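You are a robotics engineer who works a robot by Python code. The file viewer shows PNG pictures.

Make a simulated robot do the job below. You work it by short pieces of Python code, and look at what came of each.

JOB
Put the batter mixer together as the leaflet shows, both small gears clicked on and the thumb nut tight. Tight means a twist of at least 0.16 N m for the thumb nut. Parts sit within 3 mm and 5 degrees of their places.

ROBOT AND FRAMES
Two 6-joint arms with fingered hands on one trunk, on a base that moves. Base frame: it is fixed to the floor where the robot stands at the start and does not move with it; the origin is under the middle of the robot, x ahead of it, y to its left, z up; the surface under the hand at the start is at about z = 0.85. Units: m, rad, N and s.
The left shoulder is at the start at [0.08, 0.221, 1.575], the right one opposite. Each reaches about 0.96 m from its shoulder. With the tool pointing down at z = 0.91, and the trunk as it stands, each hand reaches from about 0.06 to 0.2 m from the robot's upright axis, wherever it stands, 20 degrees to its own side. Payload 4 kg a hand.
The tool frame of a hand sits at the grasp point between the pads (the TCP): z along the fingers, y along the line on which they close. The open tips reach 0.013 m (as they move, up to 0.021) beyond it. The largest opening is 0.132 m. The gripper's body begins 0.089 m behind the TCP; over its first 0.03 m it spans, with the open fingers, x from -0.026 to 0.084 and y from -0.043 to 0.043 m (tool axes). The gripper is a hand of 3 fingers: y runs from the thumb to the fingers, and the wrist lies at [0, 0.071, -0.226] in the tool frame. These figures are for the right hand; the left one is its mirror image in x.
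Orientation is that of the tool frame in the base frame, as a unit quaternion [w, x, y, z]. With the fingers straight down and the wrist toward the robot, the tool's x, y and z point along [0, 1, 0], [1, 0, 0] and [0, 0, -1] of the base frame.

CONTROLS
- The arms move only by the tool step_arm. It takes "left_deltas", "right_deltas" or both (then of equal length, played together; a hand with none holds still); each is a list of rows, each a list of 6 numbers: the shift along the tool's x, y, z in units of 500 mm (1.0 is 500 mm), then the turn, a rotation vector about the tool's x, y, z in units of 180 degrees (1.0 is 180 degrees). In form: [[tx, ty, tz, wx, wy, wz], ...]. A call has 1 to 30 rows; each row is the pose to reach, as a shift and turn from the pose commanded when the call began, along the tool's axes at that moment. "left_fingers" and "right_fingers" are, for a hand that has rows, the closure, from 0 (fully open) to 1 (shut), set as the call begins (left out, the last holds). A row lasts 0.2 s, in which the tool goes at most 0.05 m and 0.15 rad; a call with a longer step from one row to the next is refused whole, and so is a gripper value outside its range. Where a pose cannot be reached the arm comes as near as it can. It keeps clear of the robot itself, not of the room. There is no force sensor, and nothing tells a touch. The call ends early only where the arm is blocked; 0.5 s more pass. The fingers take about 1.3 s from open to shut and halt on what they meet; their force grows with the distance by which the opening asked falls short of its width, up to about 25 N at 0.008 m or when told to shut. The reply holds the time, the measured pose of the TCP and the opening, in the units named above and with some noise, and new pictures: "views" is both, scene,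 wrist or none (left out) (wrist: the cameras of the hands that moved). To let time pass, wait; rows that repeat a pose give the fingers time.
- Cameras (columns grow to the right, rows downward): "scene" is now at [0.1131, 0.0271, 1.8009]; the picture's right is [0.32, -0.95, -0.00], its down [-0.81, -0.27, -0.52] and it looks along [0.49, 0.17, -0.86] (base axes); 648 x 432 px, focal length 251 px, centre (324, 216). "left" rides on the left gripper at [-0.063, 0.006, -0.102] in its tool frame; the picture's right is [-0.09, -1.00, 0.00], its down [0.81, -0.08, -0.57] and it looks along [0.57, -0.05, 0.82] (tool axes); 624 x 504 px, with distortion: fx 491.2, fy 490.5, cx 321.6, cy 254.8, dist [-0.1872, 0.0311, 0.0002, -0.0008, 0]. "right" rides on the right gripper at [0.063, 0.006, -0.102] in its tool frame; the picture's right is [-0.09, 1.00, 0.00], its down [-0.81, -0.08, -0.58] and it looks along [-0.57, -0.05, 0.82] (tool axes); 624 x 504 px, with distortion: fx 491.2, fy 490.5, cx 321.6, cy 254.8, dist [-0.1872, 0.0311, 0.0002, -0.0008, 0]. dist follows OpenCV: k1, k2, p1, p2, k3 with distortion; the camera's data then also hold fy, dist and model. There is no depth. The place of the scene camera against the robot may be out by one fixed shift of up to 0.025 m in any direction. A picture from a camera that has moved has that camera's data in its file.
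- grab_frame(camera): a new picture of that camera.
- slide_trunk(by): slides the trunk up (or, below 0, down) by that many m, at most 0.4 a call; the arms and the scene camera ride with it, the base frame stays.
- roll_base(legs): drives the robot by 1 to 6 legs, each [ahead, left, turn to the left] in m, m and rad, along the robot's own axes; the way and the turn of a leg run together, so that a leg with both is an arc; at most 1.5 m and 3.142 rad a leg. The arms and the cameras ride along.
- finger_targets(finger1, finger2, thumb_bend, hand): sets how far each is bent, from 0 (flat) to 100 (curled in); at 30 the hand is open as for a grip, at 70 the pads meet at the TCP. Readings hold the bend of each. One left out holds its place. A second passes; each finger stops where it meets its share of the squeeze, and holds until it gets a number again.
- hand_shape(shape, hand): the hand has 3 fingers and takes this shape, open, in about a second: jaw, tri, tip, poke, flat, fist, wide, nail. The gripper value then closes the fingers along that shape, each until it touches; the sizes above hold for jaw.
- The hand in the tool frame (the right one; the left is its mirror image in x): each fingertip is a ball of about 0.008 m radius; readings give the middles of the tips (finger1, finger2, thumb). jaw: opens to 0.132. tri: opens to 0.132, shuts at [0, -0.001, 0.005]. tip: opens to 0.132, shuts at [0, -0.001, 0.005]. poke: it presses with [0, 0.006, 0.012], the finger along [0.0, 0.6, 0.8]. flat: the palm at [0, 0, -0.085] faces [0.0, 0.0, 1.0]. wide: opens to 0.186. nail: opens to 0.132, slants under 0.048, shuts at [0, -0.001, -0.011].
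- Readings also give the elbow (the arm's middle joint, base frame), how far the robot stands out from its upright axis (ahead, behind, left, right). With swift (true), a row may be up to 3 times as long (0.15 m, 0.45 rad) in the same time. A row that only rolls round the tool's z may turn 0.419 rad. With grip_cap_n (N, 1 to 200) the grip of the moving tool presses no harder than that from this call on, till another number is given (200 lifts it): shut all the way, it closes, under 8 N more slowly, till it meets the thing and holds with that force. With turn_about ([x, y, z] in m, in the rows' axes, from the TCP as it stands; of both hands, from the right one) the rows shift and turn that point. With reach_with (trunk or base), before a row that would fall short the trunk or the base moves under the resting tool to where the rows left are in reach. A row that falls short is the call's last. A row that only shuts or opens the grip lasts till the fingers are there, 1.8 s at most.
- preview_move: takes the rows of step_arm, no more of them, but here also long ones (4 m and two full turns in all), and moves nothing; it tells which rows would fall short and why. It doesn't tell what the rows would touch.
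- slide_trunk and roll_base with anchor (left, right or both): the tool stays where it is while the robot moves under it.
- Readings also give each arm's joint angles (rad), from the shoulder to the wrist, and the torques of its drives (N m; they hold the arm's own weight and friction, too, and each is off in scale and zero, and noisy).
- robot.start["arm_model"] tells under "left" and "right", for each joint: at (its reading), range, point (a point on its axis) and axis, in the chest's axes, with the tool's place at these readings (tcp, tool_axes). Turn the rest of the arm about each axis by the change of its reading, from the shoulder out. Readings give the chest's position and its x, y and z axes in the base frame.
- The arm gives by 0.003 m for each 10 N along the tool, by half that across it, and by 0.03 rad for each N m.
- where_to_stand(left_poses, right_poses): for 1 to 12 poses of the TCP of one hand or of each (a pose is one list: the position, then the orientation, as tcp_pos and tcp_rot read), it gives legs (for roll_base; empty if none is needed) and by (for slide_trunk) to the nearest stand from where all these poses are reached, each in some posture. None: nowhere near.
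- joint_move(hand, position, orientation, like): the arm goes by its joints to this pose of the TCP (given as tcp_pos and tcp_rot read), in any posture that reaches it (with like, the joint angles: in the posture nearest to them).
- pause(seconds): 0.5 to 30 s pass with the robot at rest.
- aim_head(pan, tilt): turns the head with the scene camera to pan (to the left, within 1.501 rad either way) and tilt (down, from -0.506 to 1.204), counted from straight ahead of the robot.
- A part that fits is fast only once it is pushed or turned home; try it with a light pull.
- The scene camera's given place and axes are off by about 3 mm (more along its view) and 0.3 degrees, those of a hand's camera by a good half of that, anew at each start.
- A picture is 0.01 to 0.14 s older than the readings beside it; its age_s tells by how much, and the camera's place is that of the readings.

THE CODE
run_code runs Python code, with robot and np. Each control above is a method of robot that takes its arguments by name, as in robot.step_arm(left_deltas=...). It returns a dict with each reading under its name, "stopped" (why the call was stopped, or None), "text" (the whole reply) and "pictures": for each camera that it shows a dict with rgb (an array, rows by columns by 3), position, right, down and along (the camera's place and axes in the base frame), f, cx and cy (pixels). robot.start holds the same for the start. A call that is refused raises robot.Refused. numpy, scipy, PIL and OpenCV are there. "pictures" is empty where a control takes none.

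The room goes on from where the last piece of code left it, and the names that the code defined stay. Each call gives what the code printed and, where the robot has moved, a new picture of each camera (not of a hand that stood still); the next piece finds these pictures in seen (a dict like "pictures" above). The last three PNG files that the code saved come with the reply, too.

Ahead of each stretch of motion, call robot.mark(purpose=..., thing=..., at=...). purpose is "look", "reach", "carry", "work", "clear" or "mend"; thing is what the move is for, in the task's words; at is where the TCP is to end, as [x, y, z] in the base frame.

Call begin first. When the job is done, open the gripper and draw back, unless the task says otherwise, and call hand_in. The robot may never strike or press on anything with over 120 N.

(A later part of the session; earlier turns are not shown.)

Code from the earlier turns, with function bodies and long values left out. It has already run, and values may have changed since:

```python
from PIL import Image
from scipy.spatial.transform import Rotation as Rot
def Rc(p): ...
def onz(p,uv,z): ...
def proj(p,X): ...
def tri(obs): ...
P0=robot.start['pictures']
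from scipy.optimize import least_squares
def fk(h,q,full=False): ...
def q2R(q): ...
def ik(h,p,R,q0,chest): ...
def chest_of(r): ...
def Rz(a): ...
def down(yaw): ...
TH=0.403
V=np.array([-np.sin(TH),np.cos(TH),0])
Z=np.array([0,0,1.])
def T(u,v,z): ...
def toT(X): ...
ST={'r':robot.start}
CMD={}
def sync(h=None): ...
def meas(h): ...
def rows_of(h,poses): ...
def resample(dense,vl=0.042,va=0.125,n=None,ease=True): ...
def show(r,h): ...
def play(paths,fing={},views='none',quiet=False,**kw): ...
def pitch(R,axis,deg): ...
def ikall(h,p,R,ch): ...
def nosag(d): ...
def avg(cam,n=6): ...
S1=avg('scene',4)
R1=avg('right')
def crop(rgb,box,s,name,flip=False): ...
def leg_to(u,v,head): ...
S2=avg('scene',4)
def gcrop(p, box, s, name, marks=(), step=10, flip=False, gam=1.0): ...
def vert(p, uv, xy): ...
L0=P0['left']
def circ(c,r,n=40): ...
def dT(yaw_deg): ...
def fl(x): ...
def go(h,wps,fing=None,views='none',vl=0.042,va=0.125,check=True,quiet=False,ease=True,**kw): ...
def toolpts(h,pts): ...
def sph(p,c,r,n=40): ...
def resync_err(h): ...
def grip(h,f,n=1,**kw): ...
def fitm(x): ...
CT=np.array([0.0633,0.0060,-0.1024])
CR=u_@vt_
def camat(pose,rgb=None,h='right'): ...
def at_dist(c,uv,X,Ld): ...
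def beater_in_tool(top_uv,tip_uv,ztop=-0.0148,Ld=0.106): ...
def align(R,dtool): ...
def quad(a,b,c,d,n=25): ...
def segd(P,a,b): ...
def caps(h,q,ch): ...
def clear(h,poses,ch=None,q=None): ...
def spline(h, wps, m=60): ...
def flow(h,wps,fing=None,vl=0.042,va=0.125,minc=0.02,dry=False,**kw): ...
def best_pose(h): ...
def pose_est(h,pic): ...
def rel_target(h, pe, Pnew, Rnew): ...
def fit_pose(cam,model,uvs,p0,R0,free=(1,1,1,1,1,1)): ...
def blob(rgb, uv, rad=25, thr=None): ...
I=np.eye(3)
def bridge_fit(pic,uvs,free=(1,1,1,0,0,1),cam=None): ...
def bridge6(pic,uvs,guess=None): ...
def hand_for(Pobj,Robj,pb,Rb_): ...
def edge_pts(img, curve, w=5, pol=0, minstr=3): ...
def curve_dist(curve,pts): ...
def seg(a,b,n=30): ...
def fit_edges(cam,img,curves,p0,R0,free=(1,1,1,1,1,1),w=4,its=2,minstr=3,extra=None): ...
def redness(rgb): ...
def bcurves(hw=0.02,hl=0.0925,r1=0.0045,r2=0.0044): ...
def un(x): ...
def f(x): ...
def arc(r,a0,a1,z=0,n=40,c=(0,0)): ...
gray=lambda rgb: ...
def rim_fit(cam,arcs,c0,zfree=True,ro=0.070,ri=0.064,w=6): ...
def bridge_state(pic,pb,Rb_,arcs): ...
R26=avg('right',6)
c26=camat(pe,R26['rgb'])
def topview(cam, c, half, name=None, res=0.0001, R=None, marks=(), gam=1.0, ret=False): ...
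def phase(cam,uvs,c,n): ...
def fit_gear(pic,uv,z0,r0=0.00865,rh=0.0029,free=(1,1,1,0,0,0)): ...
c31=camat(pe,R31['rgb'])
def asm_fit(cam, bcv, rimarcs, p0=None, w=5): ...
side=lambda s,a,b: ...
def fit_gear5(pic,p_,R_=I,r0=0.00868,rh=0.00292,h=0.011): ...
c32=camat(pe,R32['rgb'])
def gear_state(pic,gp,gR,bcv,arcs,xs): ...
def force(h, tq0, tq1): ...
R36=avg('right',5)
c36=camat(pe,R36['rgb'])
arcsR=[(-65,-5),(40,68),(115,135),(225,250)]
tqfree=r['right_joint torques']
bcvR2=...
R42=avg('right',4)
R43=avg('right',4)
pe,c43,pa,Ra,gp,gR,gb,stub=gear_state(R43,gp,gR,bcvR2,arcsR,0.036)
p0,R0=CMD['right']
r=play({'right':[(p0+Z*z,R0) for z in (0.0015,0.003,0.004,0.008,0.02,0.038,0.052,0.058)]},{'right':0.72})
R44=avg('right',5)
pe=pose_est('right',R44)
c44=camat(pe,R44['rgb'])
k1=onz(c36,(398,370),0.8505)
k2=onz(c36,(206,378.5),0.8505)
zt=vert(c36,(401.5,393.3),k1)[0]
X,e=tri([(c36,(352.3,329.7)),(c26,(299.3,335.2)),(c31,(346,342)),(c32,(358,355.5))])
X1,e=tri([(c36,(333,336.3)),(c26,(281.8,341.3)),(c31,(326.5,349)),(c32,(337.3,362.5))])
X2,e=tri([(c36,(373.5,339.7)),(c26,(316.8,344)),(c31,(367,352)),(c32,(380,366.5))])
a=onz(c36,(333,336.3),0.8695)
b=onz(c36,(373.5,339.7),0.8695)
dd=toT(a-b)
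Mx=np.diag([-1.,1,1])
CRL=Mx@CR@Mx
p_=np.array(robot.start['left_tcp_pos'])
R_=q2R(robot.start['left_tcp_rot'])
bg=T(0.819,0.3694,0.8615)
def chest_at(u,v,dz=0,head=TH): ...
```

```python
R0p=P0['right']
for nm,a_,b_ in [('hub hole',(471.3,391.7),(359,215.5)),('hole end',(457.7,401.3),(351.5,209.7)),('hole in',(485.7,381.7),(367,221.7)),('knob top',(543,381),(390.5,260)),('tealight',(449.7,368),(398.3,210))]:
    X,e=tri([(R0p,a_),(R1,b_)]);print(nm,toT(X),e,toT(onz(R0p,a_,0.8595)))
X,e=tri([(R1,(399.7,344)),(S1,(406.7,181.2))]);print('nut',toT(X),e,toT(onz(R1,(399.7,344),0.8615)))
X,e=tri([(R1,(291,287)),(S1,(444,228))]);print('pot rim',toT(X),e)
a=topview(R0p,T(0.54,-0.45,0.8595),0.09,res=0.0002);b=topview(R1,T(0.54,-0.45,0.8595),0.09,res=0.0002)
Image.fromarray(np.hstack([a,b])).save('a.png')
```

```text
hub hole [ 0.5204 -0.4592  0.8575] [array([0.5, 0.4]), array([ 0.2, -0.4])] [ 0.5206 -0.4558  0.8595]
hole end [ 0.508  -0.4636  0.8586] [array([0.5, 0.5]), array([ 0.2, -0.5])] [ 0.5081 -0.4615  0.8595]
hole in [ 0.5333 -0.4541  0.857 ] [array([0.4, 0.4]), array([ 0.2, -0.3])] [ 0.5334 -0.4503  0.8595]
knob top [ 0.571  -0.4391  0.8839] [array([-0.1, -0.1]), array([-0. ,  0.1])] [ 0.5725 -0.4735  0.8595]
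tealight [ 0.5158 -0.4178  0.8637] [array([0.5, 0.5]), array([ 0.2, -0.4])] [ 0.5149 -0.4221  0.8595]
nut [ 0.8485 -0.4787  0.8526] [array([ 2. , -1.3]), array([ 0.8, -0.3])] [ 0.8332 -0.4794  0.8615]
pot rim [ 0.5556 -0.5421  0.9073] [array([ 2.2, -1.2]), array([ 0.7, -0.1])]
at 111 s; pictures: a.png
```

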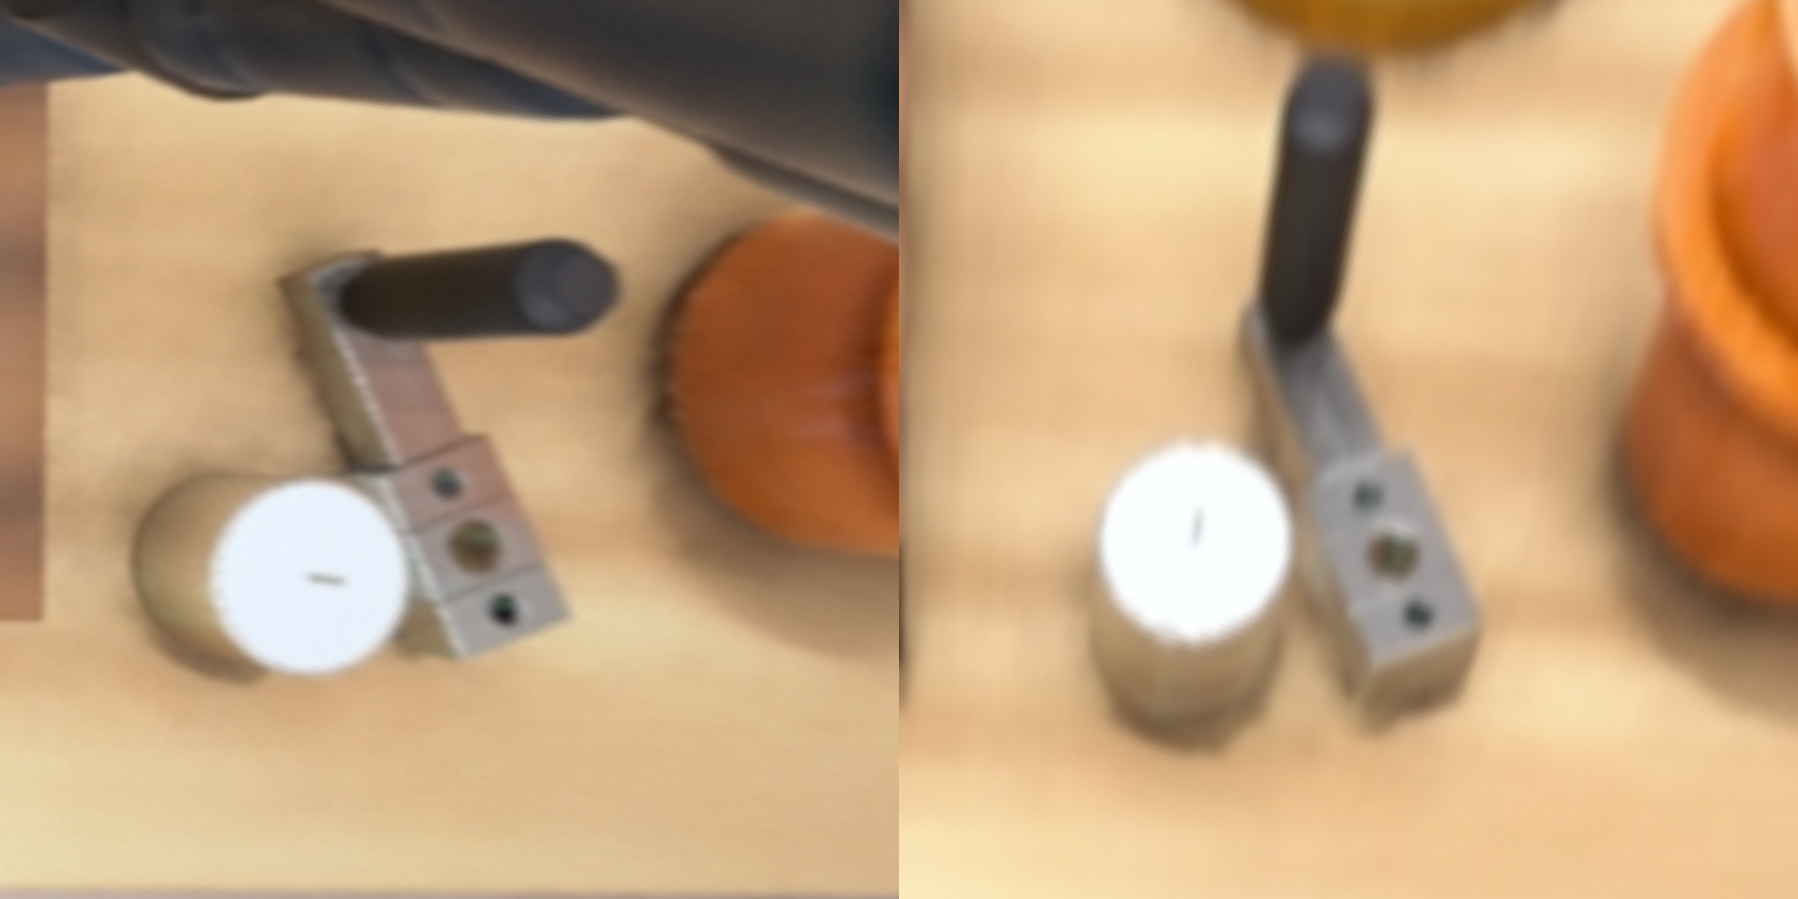

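```python
UB,VB=0.305,0.0
chN=chest_at(UB,VB); ch0=chest_of(ST['r']); print(toT(ch0[0]),toT(chN[0]))
dB=chN[0]-ch0[0];dB[2]=0
qL=np.array(ST['r']['left_joint angles']);qR=np.array(ST['r']['right_joint angles'])
sync('left')
YB=336.5
# left: high pose (after the base move) and the descent
RH=pitch(dT(YB-20),V,-35); pH=T(0.74,0.36,1.185)
print(ik('left',pH,RH,qL,chN))
Rmid=pitch(dT(YB),V,-14)
ctrl=[(pH,RH),(T(0.84,0.365,1.17),pitch(dT(YB-8),V,-35)),(T(0.825,0.365,1.03),Rmid),(T(0.819,0.3694,0.91),dT(YB))]
sav=CMD['left'];CMD['left']=ctrl[0];PD=resample(spline('left',ctrl[1:]));CMD['left']=sav
clear('left',PD+[(T(0.819,0.3694,0.863),dT(YB))],chN,ik('left',pH,RH,qL,chN)[0])
# left: first leg at the present stand
PL=resample(spline('left',[(T(0.55,0.43,1.21),pitch(dT(285),V,-30)),(pH-dB,RH)]));clear('left',PL)
pRt=T(0.571,-0.437,0.96)-dB
PR=resample(spline('right',[(T(0.70,0.12,1.03),dT(170)),(T(0.55,-0.10,1.0),dT(125)),(pRt,dT(112.5))]));clear('right',PR)
print(len(PL),len(PR))
for nm,h,p,y,q in [('crank pick','right',T(0.571,-0.437,0.875),112.5,qR),('crank place','right',T(0.82,0.216,0.99),180,qR),('nut pick','right',T(0.84,-0.479,0.85),135,qR),('nut a','right',T(0.82,0.161,0.975),120,qR),('nut b','right',T(0.82,0.161,0.975),210,qR),('blue place','left',T(0.82,0.161,0.98),258,qL)]:
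    print(nm,end=' ');clear(h,[(p,dT(y))],chN,q)
```

```text
[0.2324 0.1267 1.5748] [ 0.31  -0.     1.575]
(array([ 0.3332, -0.1122,  0.    ,  2.3988, -0.4565, -2.0071, -1.2048]), np.float64(0.00446384510050388))
clearance {'sauce': (0.038, 'fore', 7), 'mixer': (0.264, 'cam', 7)} ik err 0.0166 q end [ 0.24  0.53  0.    0.59 -0.4  -1.7  -0.58]
clearance {'sauce': (0.042, 'tip', 7), 'mixer': (0.439, 'fing', 0)} ik err 0.01 q end [ 0.33 -0.11  0.    2.4  -0.46 -2.01 -1.21]
clearance {'sauce': (0.118, 'wrist', 1), 'mixer': (0.037, 'cam', 0)} ik err 0.0 q end [ 0.76 -0.44  0.    2.02 -0.33 -0.96 -2.62]
8 15
crank pick clearance {'sauce': (0.46, 'upper', 0), 'mixer': (0.107, 'tip', 0)} ik err 0.0 q end [ 0.76 -0.39  0.    1.73 -0.4  -0.73 -2.51]
crank place clearance {'sauce': (0.068, 'wrist', 0), 'mixer': (0.12, 'cam', 0)} ik err 0.0 q end [-0.88  0.56  0.    0.94 -0.59 -1.09 -2.09]
nut pick clearance {'sauce': (0.497, 'upper', 0), 'mixer': (-0.043, 'wrist', 0)} ik err 0.0 q end [ 0.47  0.3   0.    0.92 -0.37 -0.58 -2.59]
nut a clearance {'sauce': (0.083, 'wrist', 0), 'mixer': (0.087, 'fing', 0)} ik err 0.0 q end [-0.84  0.71  0.    0.63 -0.66 -1.59 -1.18]
nut b clearance {'sauce': (0.112, 'wrist', 0), 'mixer': (0.06, 'cam', 0)} ik err 0.0 q end [-0.75  0.36  0.    1.21 -0.18 -0.89 -2.85]
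blue place clearance {'sauce': (0.09, 'fore', 0), 'mixer': (0.064, 'wrist', 0)} ik err 0.0 q end [-0.3   0.15  0.    1.51 -0.7  -1.7  -1.56]
at 111 s; pictures: none, as the robot has not moved
```

```python
def jbez(h,ctrl,m=120,ch=None):
    ch=ch or chest_of(ST['r']); out=[];qs=[]
    pa,Ra=fk(h,ctrl[0]); dp=CMD[h][0]-(ch[0]+ch[1]@pa); dR=Rot.from_matrix((ch[1]@Ra).T@CMD[h][1]).as_rotvec()
    for t in np.linspace(0,1,m):
        c=[np.array(x,float) for x in ctrl]
        while len(c)>1: c=[a*(1-t)+b*t for a,b in zip(c[:-1],c[1:])]
        p,R=fk(h,c[0]); out.append((ch[0]+ch[1]@p+dp*(1-t),ch[1]@R@Rot.from_rotvec(dR*(1-t)).as_matrix()))
    return out
YC=180
for nm,p,y in [('crank pre',T(0.571,-0.437,0.96),YC),('crank pick',T(0.571,-0.437,0.875),YC),('crank place',T(0.82,0.216,0.99),YC+67),('nut pick',T(0.84,-0.479,0.85),215),('nut pick',T(0.84,-0.479,0.85),235),('nut a',T(0.82,0.161,0.975),235),('nut b',T(0.82,0.161,0.975),300),('nut b',T(0.82,0.161,0.975),325)]:
    print(nm,y,end=' ');clear('right',[(p,dT(y))],chN,np.array([0,0.2,0,1.3,0.5,-1.2,2.2]))
qpre=ik('right',T(0.571,-0.437,0.96),dT(YC),np.array([0.7,-0.4,0,2,0.5,-1.2,2.2]),chN)[0]
qpark=np.array([0.45,-0.45,0,2.15,0.1,-1.55,0.7])
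DR=jbez('right',[qR,[-0.45,-0.2,0,2.1,-0.4,-1.3,-2.4],[0.1,-0.55,0,2.25,-0.4,-1.6,-1.3],qpark])
PR=resample(DR,va=0.14,vl=0.046);clear('right',PR);print(len(PR))
for p,R in PR[::2]: print(toT(p),toT(R[:,2]).round(2))
RH=pitch(dT(YB-25),V,-45); pH=T(0.76,0.36,1.18)
print(ik('left',pH,RH,qL,chN))
ctrl=[(pH,RH),(T(0.86,0.365,1.15),pitch(dT(YB-8),V,-45)),(T(0.835,0.365,1.02),pitch(dT(YB),V,-20)),(T(0.819,0.3694,0.905),dT(YB))]
sav=CMD['left'];CMD['left']=ctrl[0];PD=resample(spline('left',ctrl[1:]));CMD['left']=sav
clear('left',PD+[(T(0.819,0.3694,0.863),dT(YB))],chN,ik('left',pH,RH,qL,chN)[0])
DL=spline('left',[(T(0.55,0.43,1.21),pitch(dT(282),V,-36)),(pH-dB,RH)]);PL=resample(DL);clear('left',PL)
```

```text
crank pre 180 clearance {'sauce': (0.431, 'upper', 0), 'mixer': (0.112, 'fing', 0)} ik err 0.0 q end [ 1.08 -0.37  0.    1.97  0.63 -1.29  1.98]
crank pick 180 clearance {'sauce': (0.437, 'upper', 0), 'mixer': (0.074, 'fing', 0)} ik err 0.0 q end [ 1.08 -0.32  0.    1.69  0.69 -1.1   1.82]
crank place 247 clearance {'sauce': (0.117, 'palm', 0), 'mixer': (0.117, 'wrist', 0)} ik err 0.0 q end [-0.74  0.49  0.    1.04  0.34 -0.92  2.59]
nut pick 215 clearance {'sauce': (0.55, 'upper', 0), 'mixer': (0.04, 'wrist', 0)} ik err 0.0 q end [ 0.65  0.47  0.    0.64  0.79 -1.03  1.49]
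nut pick 235 clearance {'sauce': (0.589, 'upper', 0), 'mixer': (0.049, 'palm', 0)} ik err 0.0007 q end [ 0.65  0.7   0.    0.21  0.8  -1.11  1.09]
nut a 235 clearance {'sauce': (0.139, 'palm', 0), 'mixer': (0.069, 'cam', 0)} ik err 0.0 q end [-0.69  0.36  0.    1.2   0.22 -0.9   2.79]
nut b 300 clearance {'sauce': (0.145, 'palm', 0), 'mixer': (0.053, 'wrist', 0)} ik err 0.0 q end [-0.6   0.57  0.    0.87  0.71 -1.43  1.55]
nut b 325 clearance {'sauce': (0.137, 'fing', 0), 'mixer': (0.07, 'wrist', 0)} ik err 0.0 q end [-0.61  0.73  0.    0.59  0.65 -1.6   1.14]
clearance {'sauce': (0.127, 'wrist', 0), 'mixer': (0.021, 'fing', 2)} ik err 0.0 q end [ 0.45 -0.45  0.    2.15  0.1  -1.55  0.7 ]
32
[0.7999 0.1119 1.0053] [ 0.01  0.03 -1.  ]
[0.7348 0.0607 1.0055] [-0.01  0.12 -0.99]
[0.6956 0.0256 1.0065] [ 0.01  0.22 -0.98]
[0.6705 0.0004 1.0088] [ 0.06  0.3  -0.95]
[ 0.6549 -0.02    1.012 ] [ 0.15  0.37 -0.92]
[ 0.6463 -0.0387  1.0158] [ 0.26  0.4  -0.88]
[ 0.6425 -0.058   1.02  ] [ 0.38  0.4  -0.83]
[ 0.6414 -0.079   1.024 ] [ 0.5   0.36 -0.79]
[ 0.6412 -0.1022  1.0277] [ 0.6   0.28 -0.75]
[ 0.6403 -0.1275  1.0306] [ 0.68  0.16 -0.71]
[ 0.6373 -0.154   1.0325] [ 0.73  0.03 -0.68]
[ 0.6314 -0.1809  1.033 ] [ 0.74 -0.12 -0.66]
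[ 0.6224 -0.2066  1.0319] [ 0.71 -0.26 -0.65]
[ 0.6104 -0.2299  1.0292] [ 0.64 -0.39 -0.66]
[ 0.5961 -0.2493  1.0248] [ 0.55 -0.49 -0.68]
[ 0.5807 -0.2637  1.019 ] [ 0.42 -0.56 -0.71]
(array([ 0.3373, -0.1938,  0.    ,  2.3968, -0.392 , -1.7617, -1.1424]), np.float64(2.382581356720698e-13))
clearance {'sauce': (0.036, 'fore', 8), 'mixer': (0.264, 'cam', 7)} ik err 0.0 q end [ 0.24  0.53  0.    0.59 -0.4  -1.7  -0.58]
clearance {'sauce': (0.042, 'fing', 7), 'mixer': (0.439, 'fing', 0)} ik err 0.0129 q end [ 0.34 -0.19  0.    2.4  -0.39 -1.76 -1.14]
at 111 s; pictures: none, as the robot has not moved
```

```python
qpark=np.array([0.42,-0.45,0,2.15,0.05,-1.55,0.25])
DR=jbez('right',[qR,[-0.62,-0.2,0,2.1,-0.45,-1.3,-2.4],[0.1,-0.55,0,2.25,-0.4,-1.6,-1.4],qpark])
PR=resample(DR,va=0.138,vl=0.046);c1=clear('right',PR);print(len(PR))
qH=ik('left',pH-dB,RH,qL,ch0)[0];print(qL,qH)
DL=jbez('left',[qL,[0.1,-0.5,0,2.5,-0.55,-1.45,-1.4],qH]);PL=resample(DL,n=14);c2=clear('left',PL)
for p,R in PL[::2]: print(toT(p))
PL=PL+[PL[-1]]*(len(PR)-len(PL))
pv=robot.preview_move(left_deltas=rows_of('left',PL),right_deltas=rows_of('right',PR));print(pv['text'][:400])
if pv['text'].startswith('every row') and min(c1,c2)>0.025:
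    robot.mark(purpose='reach',thing='blue gear (left hand) and crank (right hand)',at=fl(T(0.819,0.3694,0.864)))
    r=play({'left':PL,'right':PR},{'left':0.5})
```

```text
clearance {'sauce': (0.119, 'wrist', 0), 'mixer': (0.036, 'cam', 0)} ik err 0.0 q end [ 0.42 -0.45  0.    2.15  0.05 -1.55  0.25]
30
[-0.01  -0.538  0.     2.456 -0.702 -1.599 -1.534] [ 0.3359 -0.1911  0.      2.3973 -0.3924 -1.7633 -1.1427]
clearance {'sauce': (0.008, 'tip', 6), 'mixer': (0.422, 'fing', 4)} ik err 0.0 q end [ 0.34 -0.19  0.    2.4  -0.39 -1.76 -1.14]
[0.5678 0.4157 1.104 ]
[0.5912 0.4164 1.1175]
[0.613  0.422  1.1305]
[0.6328 0.4321 1.1427]
[0.6508 0.446  1.1544]
[0.6666 0.4631 1.166 ]
[0.6803 0.483  1.1779]
right hand would fall short: row 25, 27, 28, 29, 30 (row 25: the arm would meet the robot's body; short by 0.012 m and 5.829 rad; the last pose is in reach with the trunk moved by -0.1 m; with reach_with the robot looks for a place from which the rows are in reach)
left fingertips at the last pose, as now bent (base frame): [[0.489, 0.669, 1.206], [0.495, 0.689, 1.218], [0.383, 0.754, 1.143]]
righ
at 111 s; pictures: scene
```

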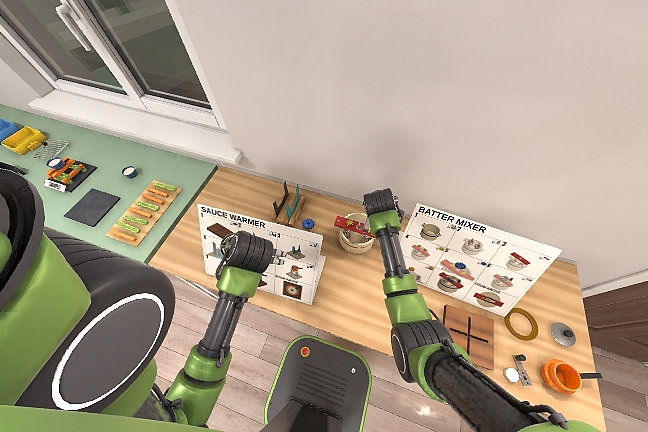

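```python
def rows_of(h,poses):
    p0,R0=CMD[h]; out=[];prev=np.zeros(3)
    for p,R in poses:
        w=Rot.from_matrix(R0.T@R).as_rotvec(); n=np.linalg.norm(w)
        if n>1e-6:
            w2=w*(n-2*np.pi)/n
            if np.linalg.norm(w2-prev)<np.linalg.norm(w-prev): w=w2
        prev=w; out.append([float(x) for x in np.r_[R0.T@(p-p0)/0.5,w/np.pi]])
    return out
qpark=np.array([0.35,-0.45,0,2.15,-0.1,-1.55,-0.3])
DR=jbez('right',[qR,[-0.62,-0.2,0,2.1,-0.45,-1.3,-2.4],[0.1,-0.55,0,2.25,-0.4,-1.6,-1.6],qpark])
PR=resample(DR,va=0.135,vl=0.046);c1=clear('right',PR);print(len(PR),toT(PR[-1][0]))
qm=ik('left',T(0.575,0.43,1.19),pitch(dT(275),V,-36),qL,ch0);print(qm)
DL=jbez('left',[qL,qm[0],qm[0],qH]);PL=resample(DL,n=14);c2=clear('left',PL)
for p,R in PL[::2]: print(toT(p))
PL=PL+[PL[-1]]*(len(PR)-len(PL))
pv=robot.preview_move(left_deltas=rows_of('left',PL),right_deltas=rows_of('right',PR));print(pv['text'][:400])
if pv['text'].startswith('every row') and min(c1,c2)>0.025:
    robot.mark(purpose='reach',thing='blue gear (left hand) and crank (right hand)',at=fl(T(0.819,0.3694,0.864)))
    r=play({'left':PL,'right':PR},{'left':0.5})
```

```text
clearance {'sauce': (0.119, 'wrist', 0), 'mixer': (0.036, 'cam', 0)} ik err 0.0 q end [ 0.35 -0.45  0.    2.15 -0.1  -1.55 -0.3 ]
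26 [ 0.6237 -0.2044  1.0237]
(array([-0.0089, -0.5518,  0.    ,  2.5656, -0.7643, -1.5013, -1.3754]), np.float64(0.03214588797358766))
clearance {'sauce': (0.024, 'tip', 8), 'mixer': (0.431, 'fing', 0)} ik err 0.0 q end [ 0.34 -0.19  0.    2.4  -0.39 -1.76 -1.14]
[0.5664 0.418  1.1077]
[0.5841 0.4248 1.1369]
[0.6031 0.4319 1.1552]
[0.622  0.4401 1.1606]
[0.641  0.4509 1.1642]
[0.6603 0.465  1.1697]
[0.6792 0.4831 1.1781]
every row is in reach
left fingertips at the last pose, as now bent (base frame): [[0.489, 0.669, 1.206], [0.495, 0.689, 1.218], [0.383, 0.754, 1.143]]
right fingertips at the last pose, as now bent (base frame): [[0.658, 0.076, 1.048], [0.667, 0.053, 1.051], [0.628, 0.046, 1.011]]
at 111 s; pictures: scene
```

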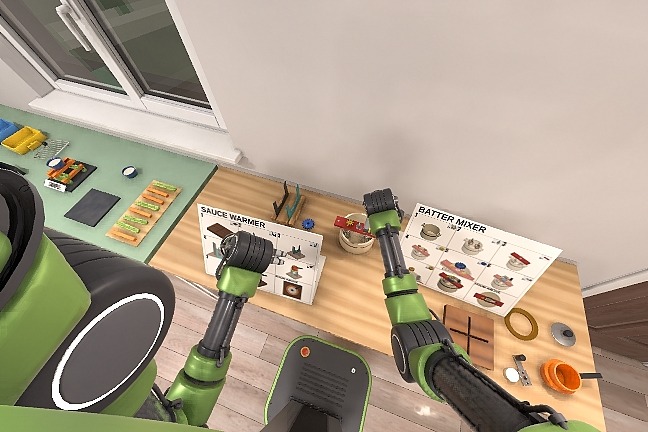

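```python
RH=pitch(dT(YB-25),V,-50); pH=T(0.76,0.36,1.205)
qH,e=ik('left',pH-dB,RH,qL,ch0);print(qH,e)
qm=np.array([0.08,-0.42,0,2.545,-0.6,-1.38,-1.45])
DL=jbez('left',[qL,qm,qm,qH]);PL=resample(DL,n=14);c2=clear('left',PL)
for p,R in PL[::2]: print(toT(p),toT(p+R@np.array([0,-0.042,0.005])))
PL=PL+[PL[-1]]*(len(PR)-len(PL))
pv=robot.preview_move(left_deltas=rows_of('left',PL),right_deltas=rows_of('right',PR));print(pv['text'][:400])
if pv['text'].startswith('every row') and min(c1,c2)>0.025:
    robot.mark(purpose='reach',thing='blue gear (left hand) and crank (right hand)',at=fl(T(0.819,0.3694,0.864)))
    r=play({'left':PL,'right':PR},{'left':0.5})
```

```text
[ 0.3576 -0.2117  0.      2.4604 -0.3529 -1.7269 -1.1272] 1.5760713829870154e-12
clearance {'sauce': (0.023, 'tip', 2), 'mixer': (0.42, 'fing', 3)} ik err 0.0 q end [ 0.36 -0.21  0.    2.46 -0.35 -1.73 -1.13]
[0.5722 0.4162 1.1079] [0.5728 0.4581 1.1024]
[0.6112 0.4172 1.1406] [0.6128 0.459  1.1343]
[0.6446 0.4221 1.1752] [0.646  0.4636 1.1673]
[0.6635 0.4344 1.1935] [0.6619 0.475  1.1818]
[0.6723 0.4494 1.1988] [0.6666 0.4881 1.1828]
[0.678  0.4657 1.2015] [0.6682 0.5016 1.1814]
[0.6819 0.4834 1.2044] [0.6684 0.5156 1.1805]
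every row is in reach
left fingertips at the last pose, as now bent (base frame): [[0.487, 0.668, 1.233], [0.492, 0.687, 1.247], [0.386, 0.755, 1.165]]
right fingertips at the last pose, as now bent (base frame): [[0.658, 0.076, 1.048], [0.667, 0.053, 1.051], [0.628, 0.046, 1.011]]
at 111 s; pictures: scene
```

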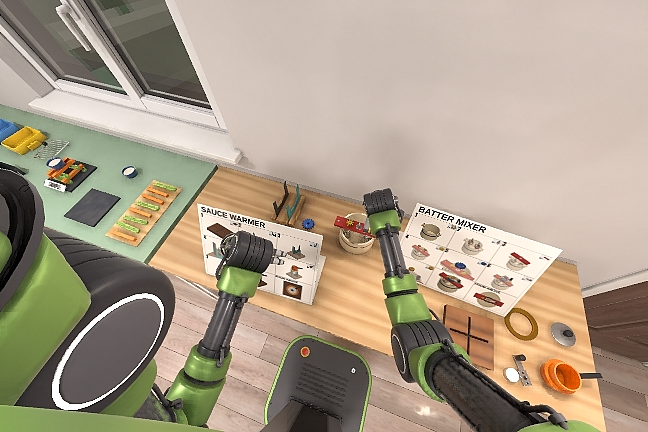

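```python
qm1=np.array([0.05,-0.50,0,2.555,-0.62,-1.40,-1.48])
DL=jbez('left',[qL,qm1,qm,qH]);PL=resample(DL,n=14);c2=clear('left',PL)
PL=PL+[PL[-1]]*(len(PR)-len(PL))
pv=robot.preview_move(left_deltas=rows_of('left',PL),right_deltas=rows_of('right',PR));print(pv['text'][:100])
if pv['text'].startswith('every row') and min(c1,c2)>0.02:
    robot.mark(purpose='reach',thing='blue gear (left hand) and crank (right hand)',at=fl(T(0.819,0.3694,0.864)))
    r=play({'left':PL,'right':PR},{'left':0.5})
    if not r['stopped']:
        qRn=np.array(r['right_joint angles']);print('after base',end=' ')
        clear('right',[(meas('right')[0]+dB,meas('right')[1])],chN,qRn)
        r=robot.roll_base(legs=[leg_to(UB,VB,TH)]);ST['r']=r;sync();print(r['stopped'],toT(np.r_[r['robot x, y, heading'][:2],0]),r['robot x, y, heading'],toT(r['left_tcp_pos']),toT(r['right_tcp_pos']),r['chest position'])
```

```text
clearance {'sauce': (0.026, 'tip', 3), 'mixer': (0.422, 'fing', 3)} ik err 0.0 q end [ 0.36 -0.21  0.    2.46 -0.35 -1.73 -1.13]
every row is in reach
left fingertips at the last pose, as now bent (base frame): [[0.487, 0.668, 1.
left T [0.6817 0.4875 1.2071] err mm [-0.6948  0.8327  2.1159] rot err [ 0.16 -0.13  0.03] gap 0.0656 q [0.361, -0.225, 0.0, 2.478, -0.353, -1.724, -1.129] stopped None
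right T [ 0.6241 -0.2013  1.0234] err mm [ 0.4028  3.1186 -0.2621] rot err [-0.47  0.31  1.36] gap 0.0377 q [0.356, -0.459, 0.0, 2.159, -0.103, -1.55, -0.328] stopped None
after base clearance {'sauce': (0.476, 'cam', 0), 'mixer': (0.055, 'tip', 0)} ik err 0.0 q end [ 0.34 -0.45  0.    2.15 -0.11 -1.56 -0.32]
None [0.3052 0.0013 0.    ] [0.2802, 0.1209, 0.4] [0.7586 0.3592 1.2072] [ 0.6976 -0.3298  1.0233] [0.2819, 0.1214, 1.5753]
at 120 s; pictures: scene, right, left
```

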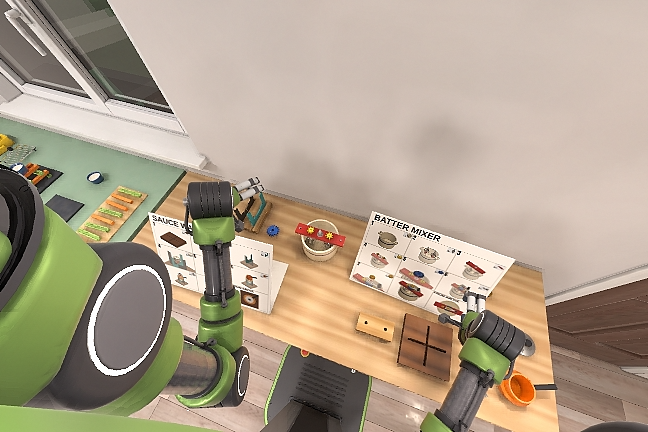

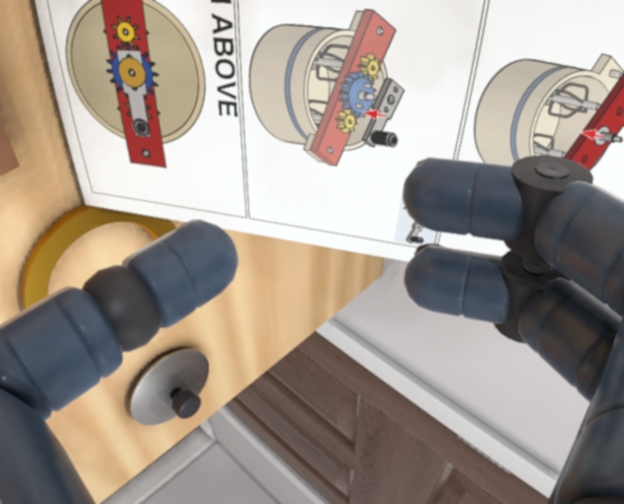

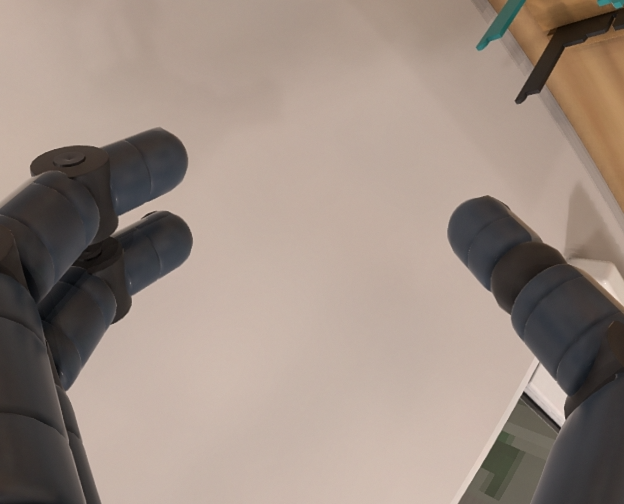

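```python
Rl=avg('right',5);crop(Rl['rgb'],(50,0,420,190),3.5,'b.png')
ch=chest_of(ST['r'])
wps=[(T(0.865,0.365,1.17),pitch(dT(YB-8),V,-48)),(T(0.835,0.365,1.02),pitch(dT(YB),V,-20)),(T(0.819,0.3694,0.905),dT(YB))]
P=flow('left',wps,dry=True)
r=flow('left',wps,fing=0.5,minc=0.025,vl=0.036)
if r:
    L2=avg('left',5);pe=pose_est('left',L2);cl2=camat(pe,L2['rgb'],'left');TCL=camat((np.zeros(3),I),None,'left')
    print(r['left_fingertips'],'cam in tool',meas('left')[1].T@(L2['position']-meas('left')[0]))
    gcrop(L2,(100,40,540,320),3,'a.png',[sph(TCL,c,0.008) for c in r['left_fingertips']]+[proj(cl2,bg)],step=20,gam=0.7)
```

```text
clearance {'sauce': (0.036, 'fore', 8), 'mixer': (0.264, 'cam', 7)} ik err 0.0 q end [ 0.24  0.44  0.    0.88 -0.42 -1.88 -0.66]
[0.7768 0.3602 1.199 ]
[0.8064 0.362  1.1737]
[0.8238 0.3633 1.1416]
[0.8324 0.3643 1.1066]
[0.8354 0.3652 1.0702]
[0.8345 0.3659 1.0331]
[0.8313 0.3668 0.9955]
[0.8265 0.3677 0.9574]
[0.8209 0.3689 0.9187]
[0.819  0.3694 0.905 ]
clearance {'sauce': (0.037, 'fore', 9), 'mixer': (0.264, 'cam', 8)} ik err 0.0 q end [ 0.24  0.44  0.    0.88 -0.42 -1.88 -0.66]
left T [0.8193 0.3699 0.9037] err mm [ 0.3103  0.5177 -1.3   ] rot err [ 0.   -0.   -0.24] gap 0.0657 q [0.243, 0.414, 0.0, 0.923, -0.426, -1.895, -0.674] stopped None
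[[-0.0122, 0.0415, 0.0044], [0.0118, 0.0405, 0.0053], [0.0001, -0.0427, 0.0037]] cam in tool [-0.0631  0.0043 -0.1025]
at 123 s; pictures: scene, left, b.png, a.png
```

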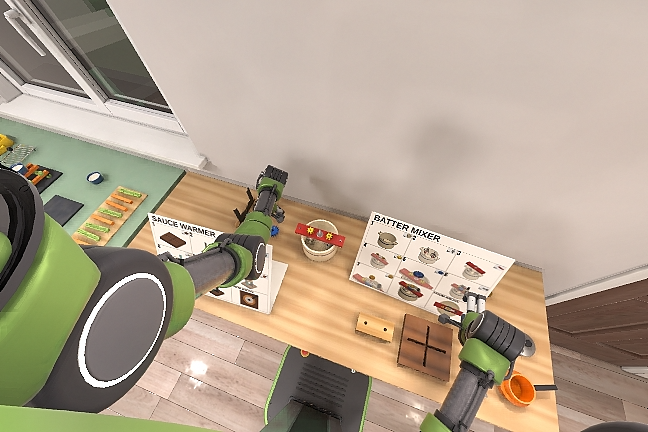

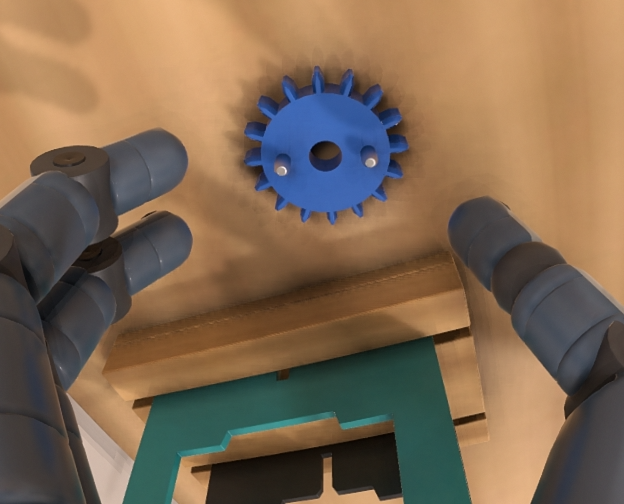

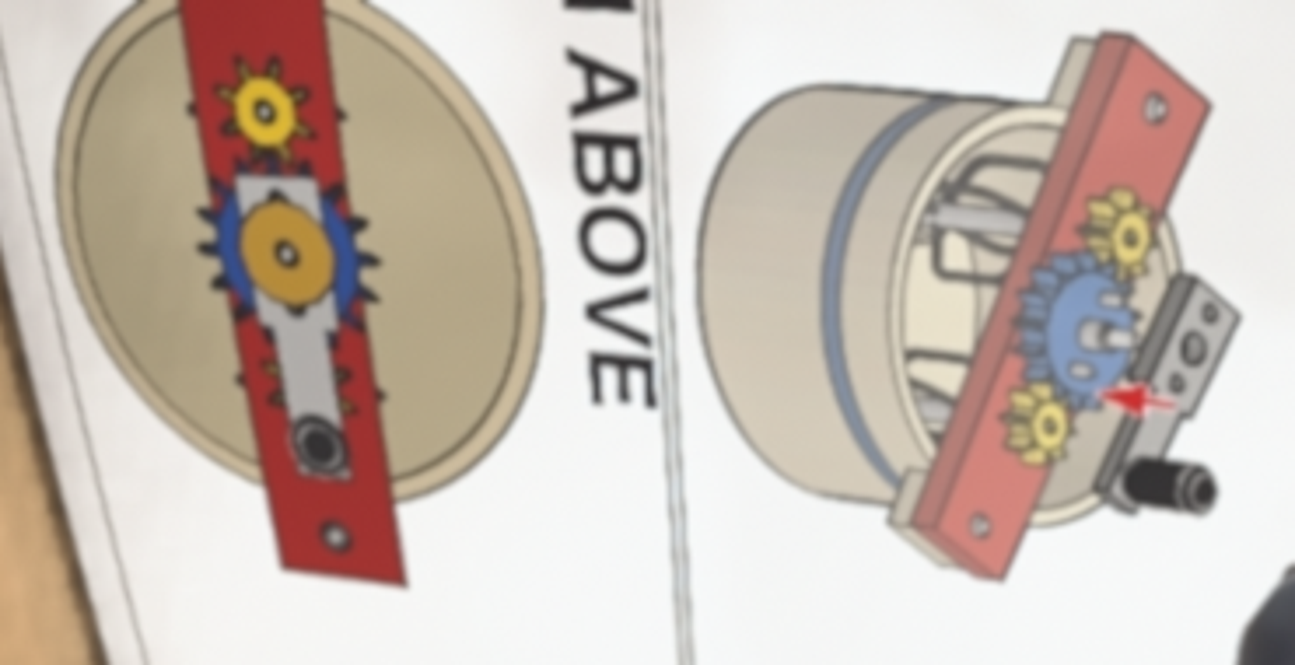

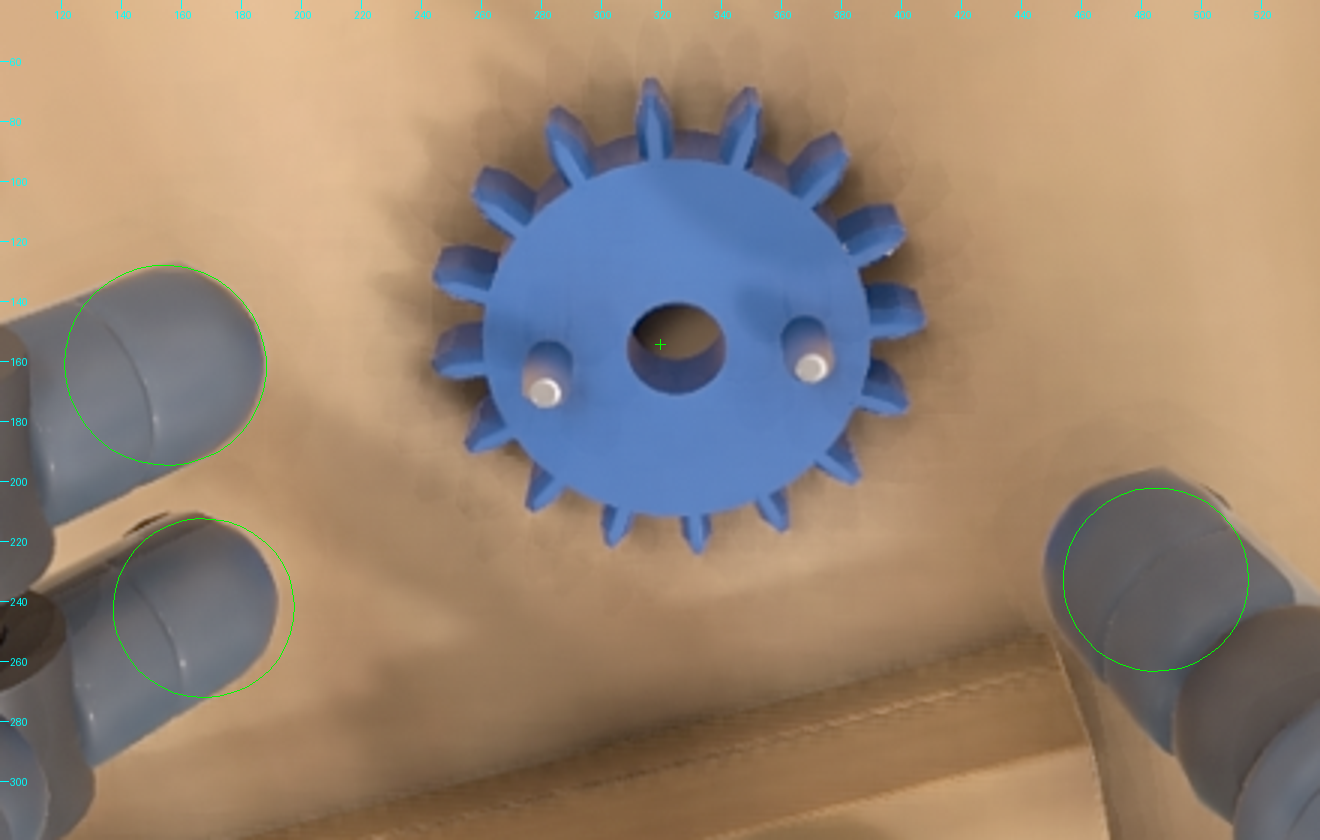

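```python
c=onz(cl2,(325,155.7),0.8615);print(toT(c))
for uv in [(260,155),(390,152),(327,92.3),(325,211.5)]: print(np.linalg.norm(onz(cl2,uv,0.8615)-c).round(4),end=' ')
print('hole',np.linalg.norm(onz(cl2,(308.5,156),0.8615)-onz(cl2,(341.5,155.5),0.8615)))
pa_=onz(cl2,(282.2,160),0.8615);pb_=onz(cl2,(368,151.7),0.8615);dd=toT(pa_-pb_);print('pins',np.linalg.norm(dd),np.degrees(np.arctan2(dd[1],dd[0])),vert(cl2,(281,170.5),pa_),vert(cl2,(370,162),pb_))
ta=onz(cl2,(281,170.5),0.8695);tb=onz(cl2,(370,162),0.8695);dd=toT(ta-tb);print('pin tops',np.linalg.norm(dd),np.degrees(np.arctan2(dd[1],dd[0])),toT((ta+tb)/2))
print('thick',vert(cl2,(329,82.5),onz(cl2,(328.5,92.3),0.8615)), 'tip r',np.linalg.norm(onz(cl2,(332,223.5),0.8600)-c))
```

```text
[0.8176 0.3704 0.8615]
0.0207 0.0207 0.0206 0.0205 hole 0.010479158324738733
pins 0.02742026613254162 -12.427274000488294 (np.float64(0.8693), 0.0002) (np.float64(0.8694), 0.0)
pin tops 0.027191435719673366 -12.44472920642525 [0.8175 0.3703 0.8695]
thick (np.float64(0.8507), 0.0003) tip r 0.026387258919533037
at 123 s; pictures: none, as the robot has not moved
```

```python
bg=c.copy();PINDIR=-12.43
Rg=dT(PINDIR-11.25)
tg=rel_target('left',pe,np.r_[bg[:2],0.8635]-Rg@np.array([0,0.001,0]),Rg)
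tq0=r['left_joint torques']
r=go('left',[tg],vl=0.014);print(tq0,r['left_joint torques'])
def fit_blue(pic,p_,R_,tilt=True):
    # frame: x along pins, z down; top face circle between teeth, hole, pin tops
    f=pic['rgb'].astype(float); img=f[...,2]
    cv=[circ((0,0,0),0.00525)]+[arc(0.0206,a+11.25-4.5,a+11.25+4.5,n=6) for a in np.arange(0,360,22.5)]
    for it in range(4):
        obs=[edge_pts(img,proj(TCL,p_+c_@R_.T),4 if it<2 else 2.5,minstr=2.5)[0] for c_ in cv]
        un=lambda x:(p_+x[:3],Rot.from_rotvec([x[3],x[4],0]).as_matrix()@R_)
        def fn(x):
            p,R=un(x);return np.concatenate([curve_dist(proj(TCL,p+c_@R.T),o) for c_,o in zip(cv,obs) if len(o)]+[x[3:]*(0.01 if tilt else 1e4)])
        s=least_squares(fn,np.zeros(5),x_scale=1e-3,loss='soft_l1',f_scale=0.3);p_,R_=un(s.x)
    print('blue top',p_,'axis tilt deg',np.degrees(R_[:2,2]).round(2),'mad',np.median(np.abs(s.fun)).round(2),sum(len(o) for o in obs)); return p_,R_
L3=avg('left',3);pe=pose_est('left',L3)
Rblue=np.array([Rz(TH+np.radians(PINDIR))@[1,0,0],Rz(TH+np.radians(PINDIR))@[0,-1,0],-Z]).T
bp,bR=fit_blue(L3,pe[1].T@(bg-pe[0]),pe[1].T@Rblue,False)
gcrop(L3,(130,80,520,340),3.3,'a.png',[proj(TCL,bp+circ((0,0,0),0.0206)@bR.T),proj(TCL,bp+circ((0,0,0),0.00525)@bR.T)],step=20,gam=0.7)
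```

```text
left T [0.8165 0.3698 0.8653] err mm [-0.5424  0.004   0.5544] rot err [ 0.01  0.02 -0.44] gap 0.0657 q [0.244, 0.483, 0.0, 0.682, -0.408, -1.737, -0.604] stopped None
[0.73, 15.96, -0.97, 6.03, -0.16, -0.22, 0.03] [0.48, 16.9, -0.87, 5.25, -0.03, -0.12, 0.06]
blue top [0.0002 0.0009 0.0025] axis tilt deg [-0.02 -0.02] mad 0.1 136
at 124 s; pictures: scene, left, a.png
```

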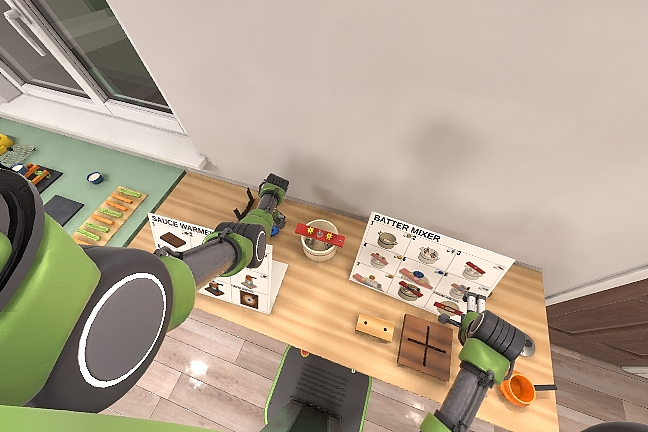

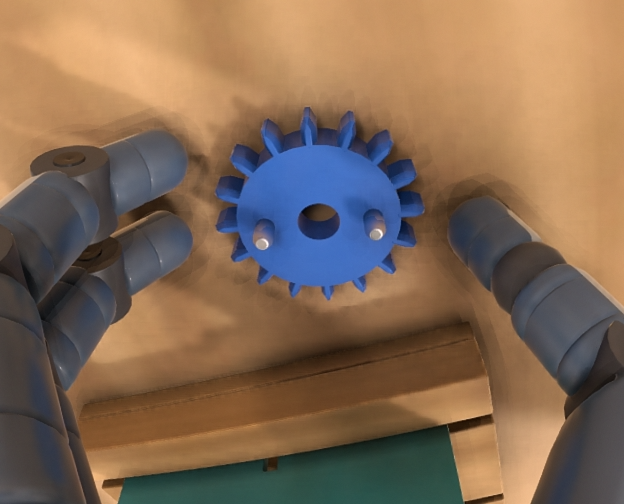

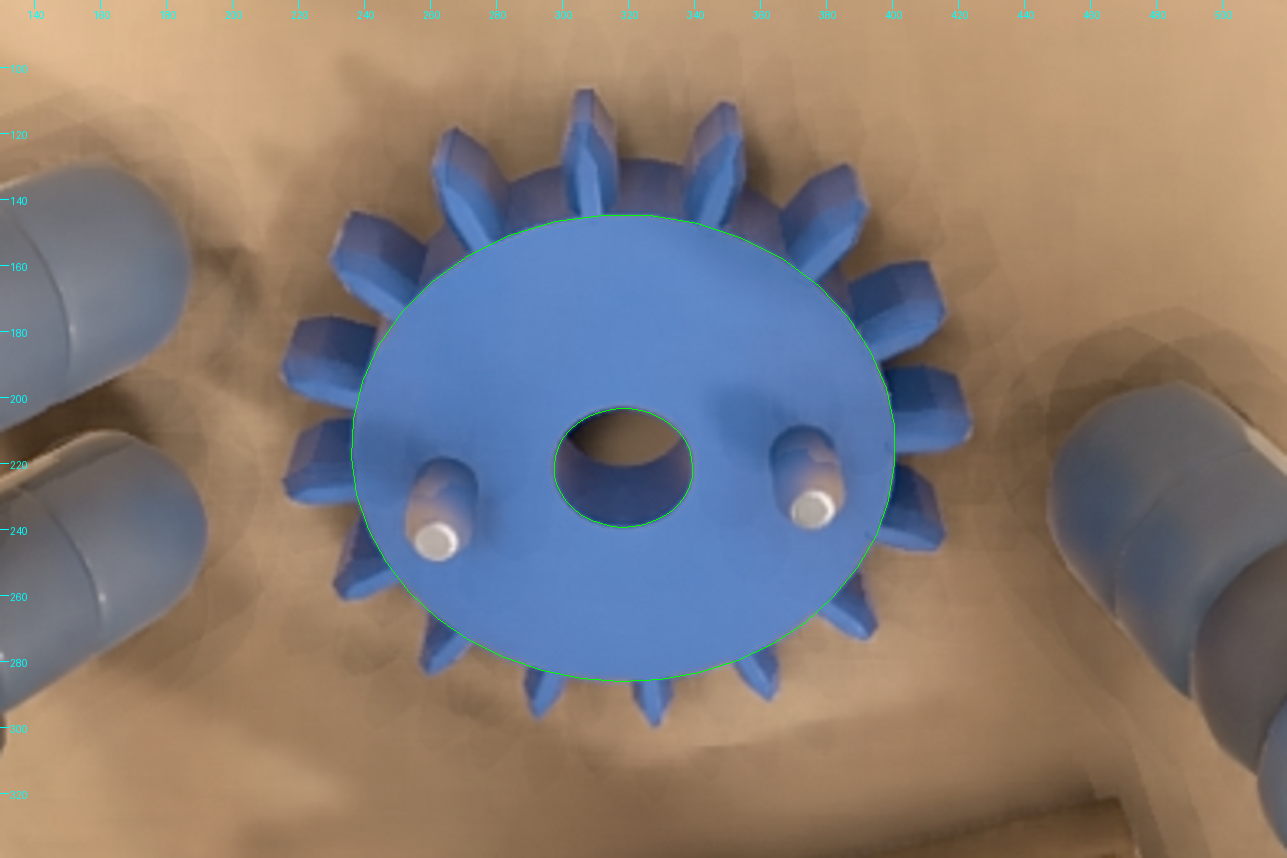

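```python
p0,R0=CMD['left']
r=play({'left':[(p0-Z*0.001,R0)]*10},{'left':1.0},grip_cap_n=5);print(r['left_fingertips'],r['left_bend'],r['left_joint torques'])
L4=avg('left',3);bp,bR=fit_blue(L4,bp,bR)
gcrop(L4,(130,80,520,340),3.3,'a.png',[sph(TCL,c,0.008) for c in r['left_fingertips']],step=20,gam=0.7)
```

```text
left T [0.818  0.3704 0.8635] err mm [ 0.9008  0.5845 -0.2456] rot err [ 0.09 -0.23 -0.28] gap 0.046 q [0.246, 0.485, 0.0, 0.679, -0.407, -1.731, -0.604] stopped None
[[-0.012, 0.0334, 0.0044], [0.0114, 0.0328, 0.0048], [0.0003, -0.0273, 0.003]] [55.0, 55.0, 57.0] [0.94, 14.53, -1.09, 3.65, -0.15, -0.46, -0.06]
blue top [0.0003 0.0011 0.0035] axis tilt deg [1.45 4.26] mad 0.58 42
at 126 s; pictures: scene, left, a.png
```

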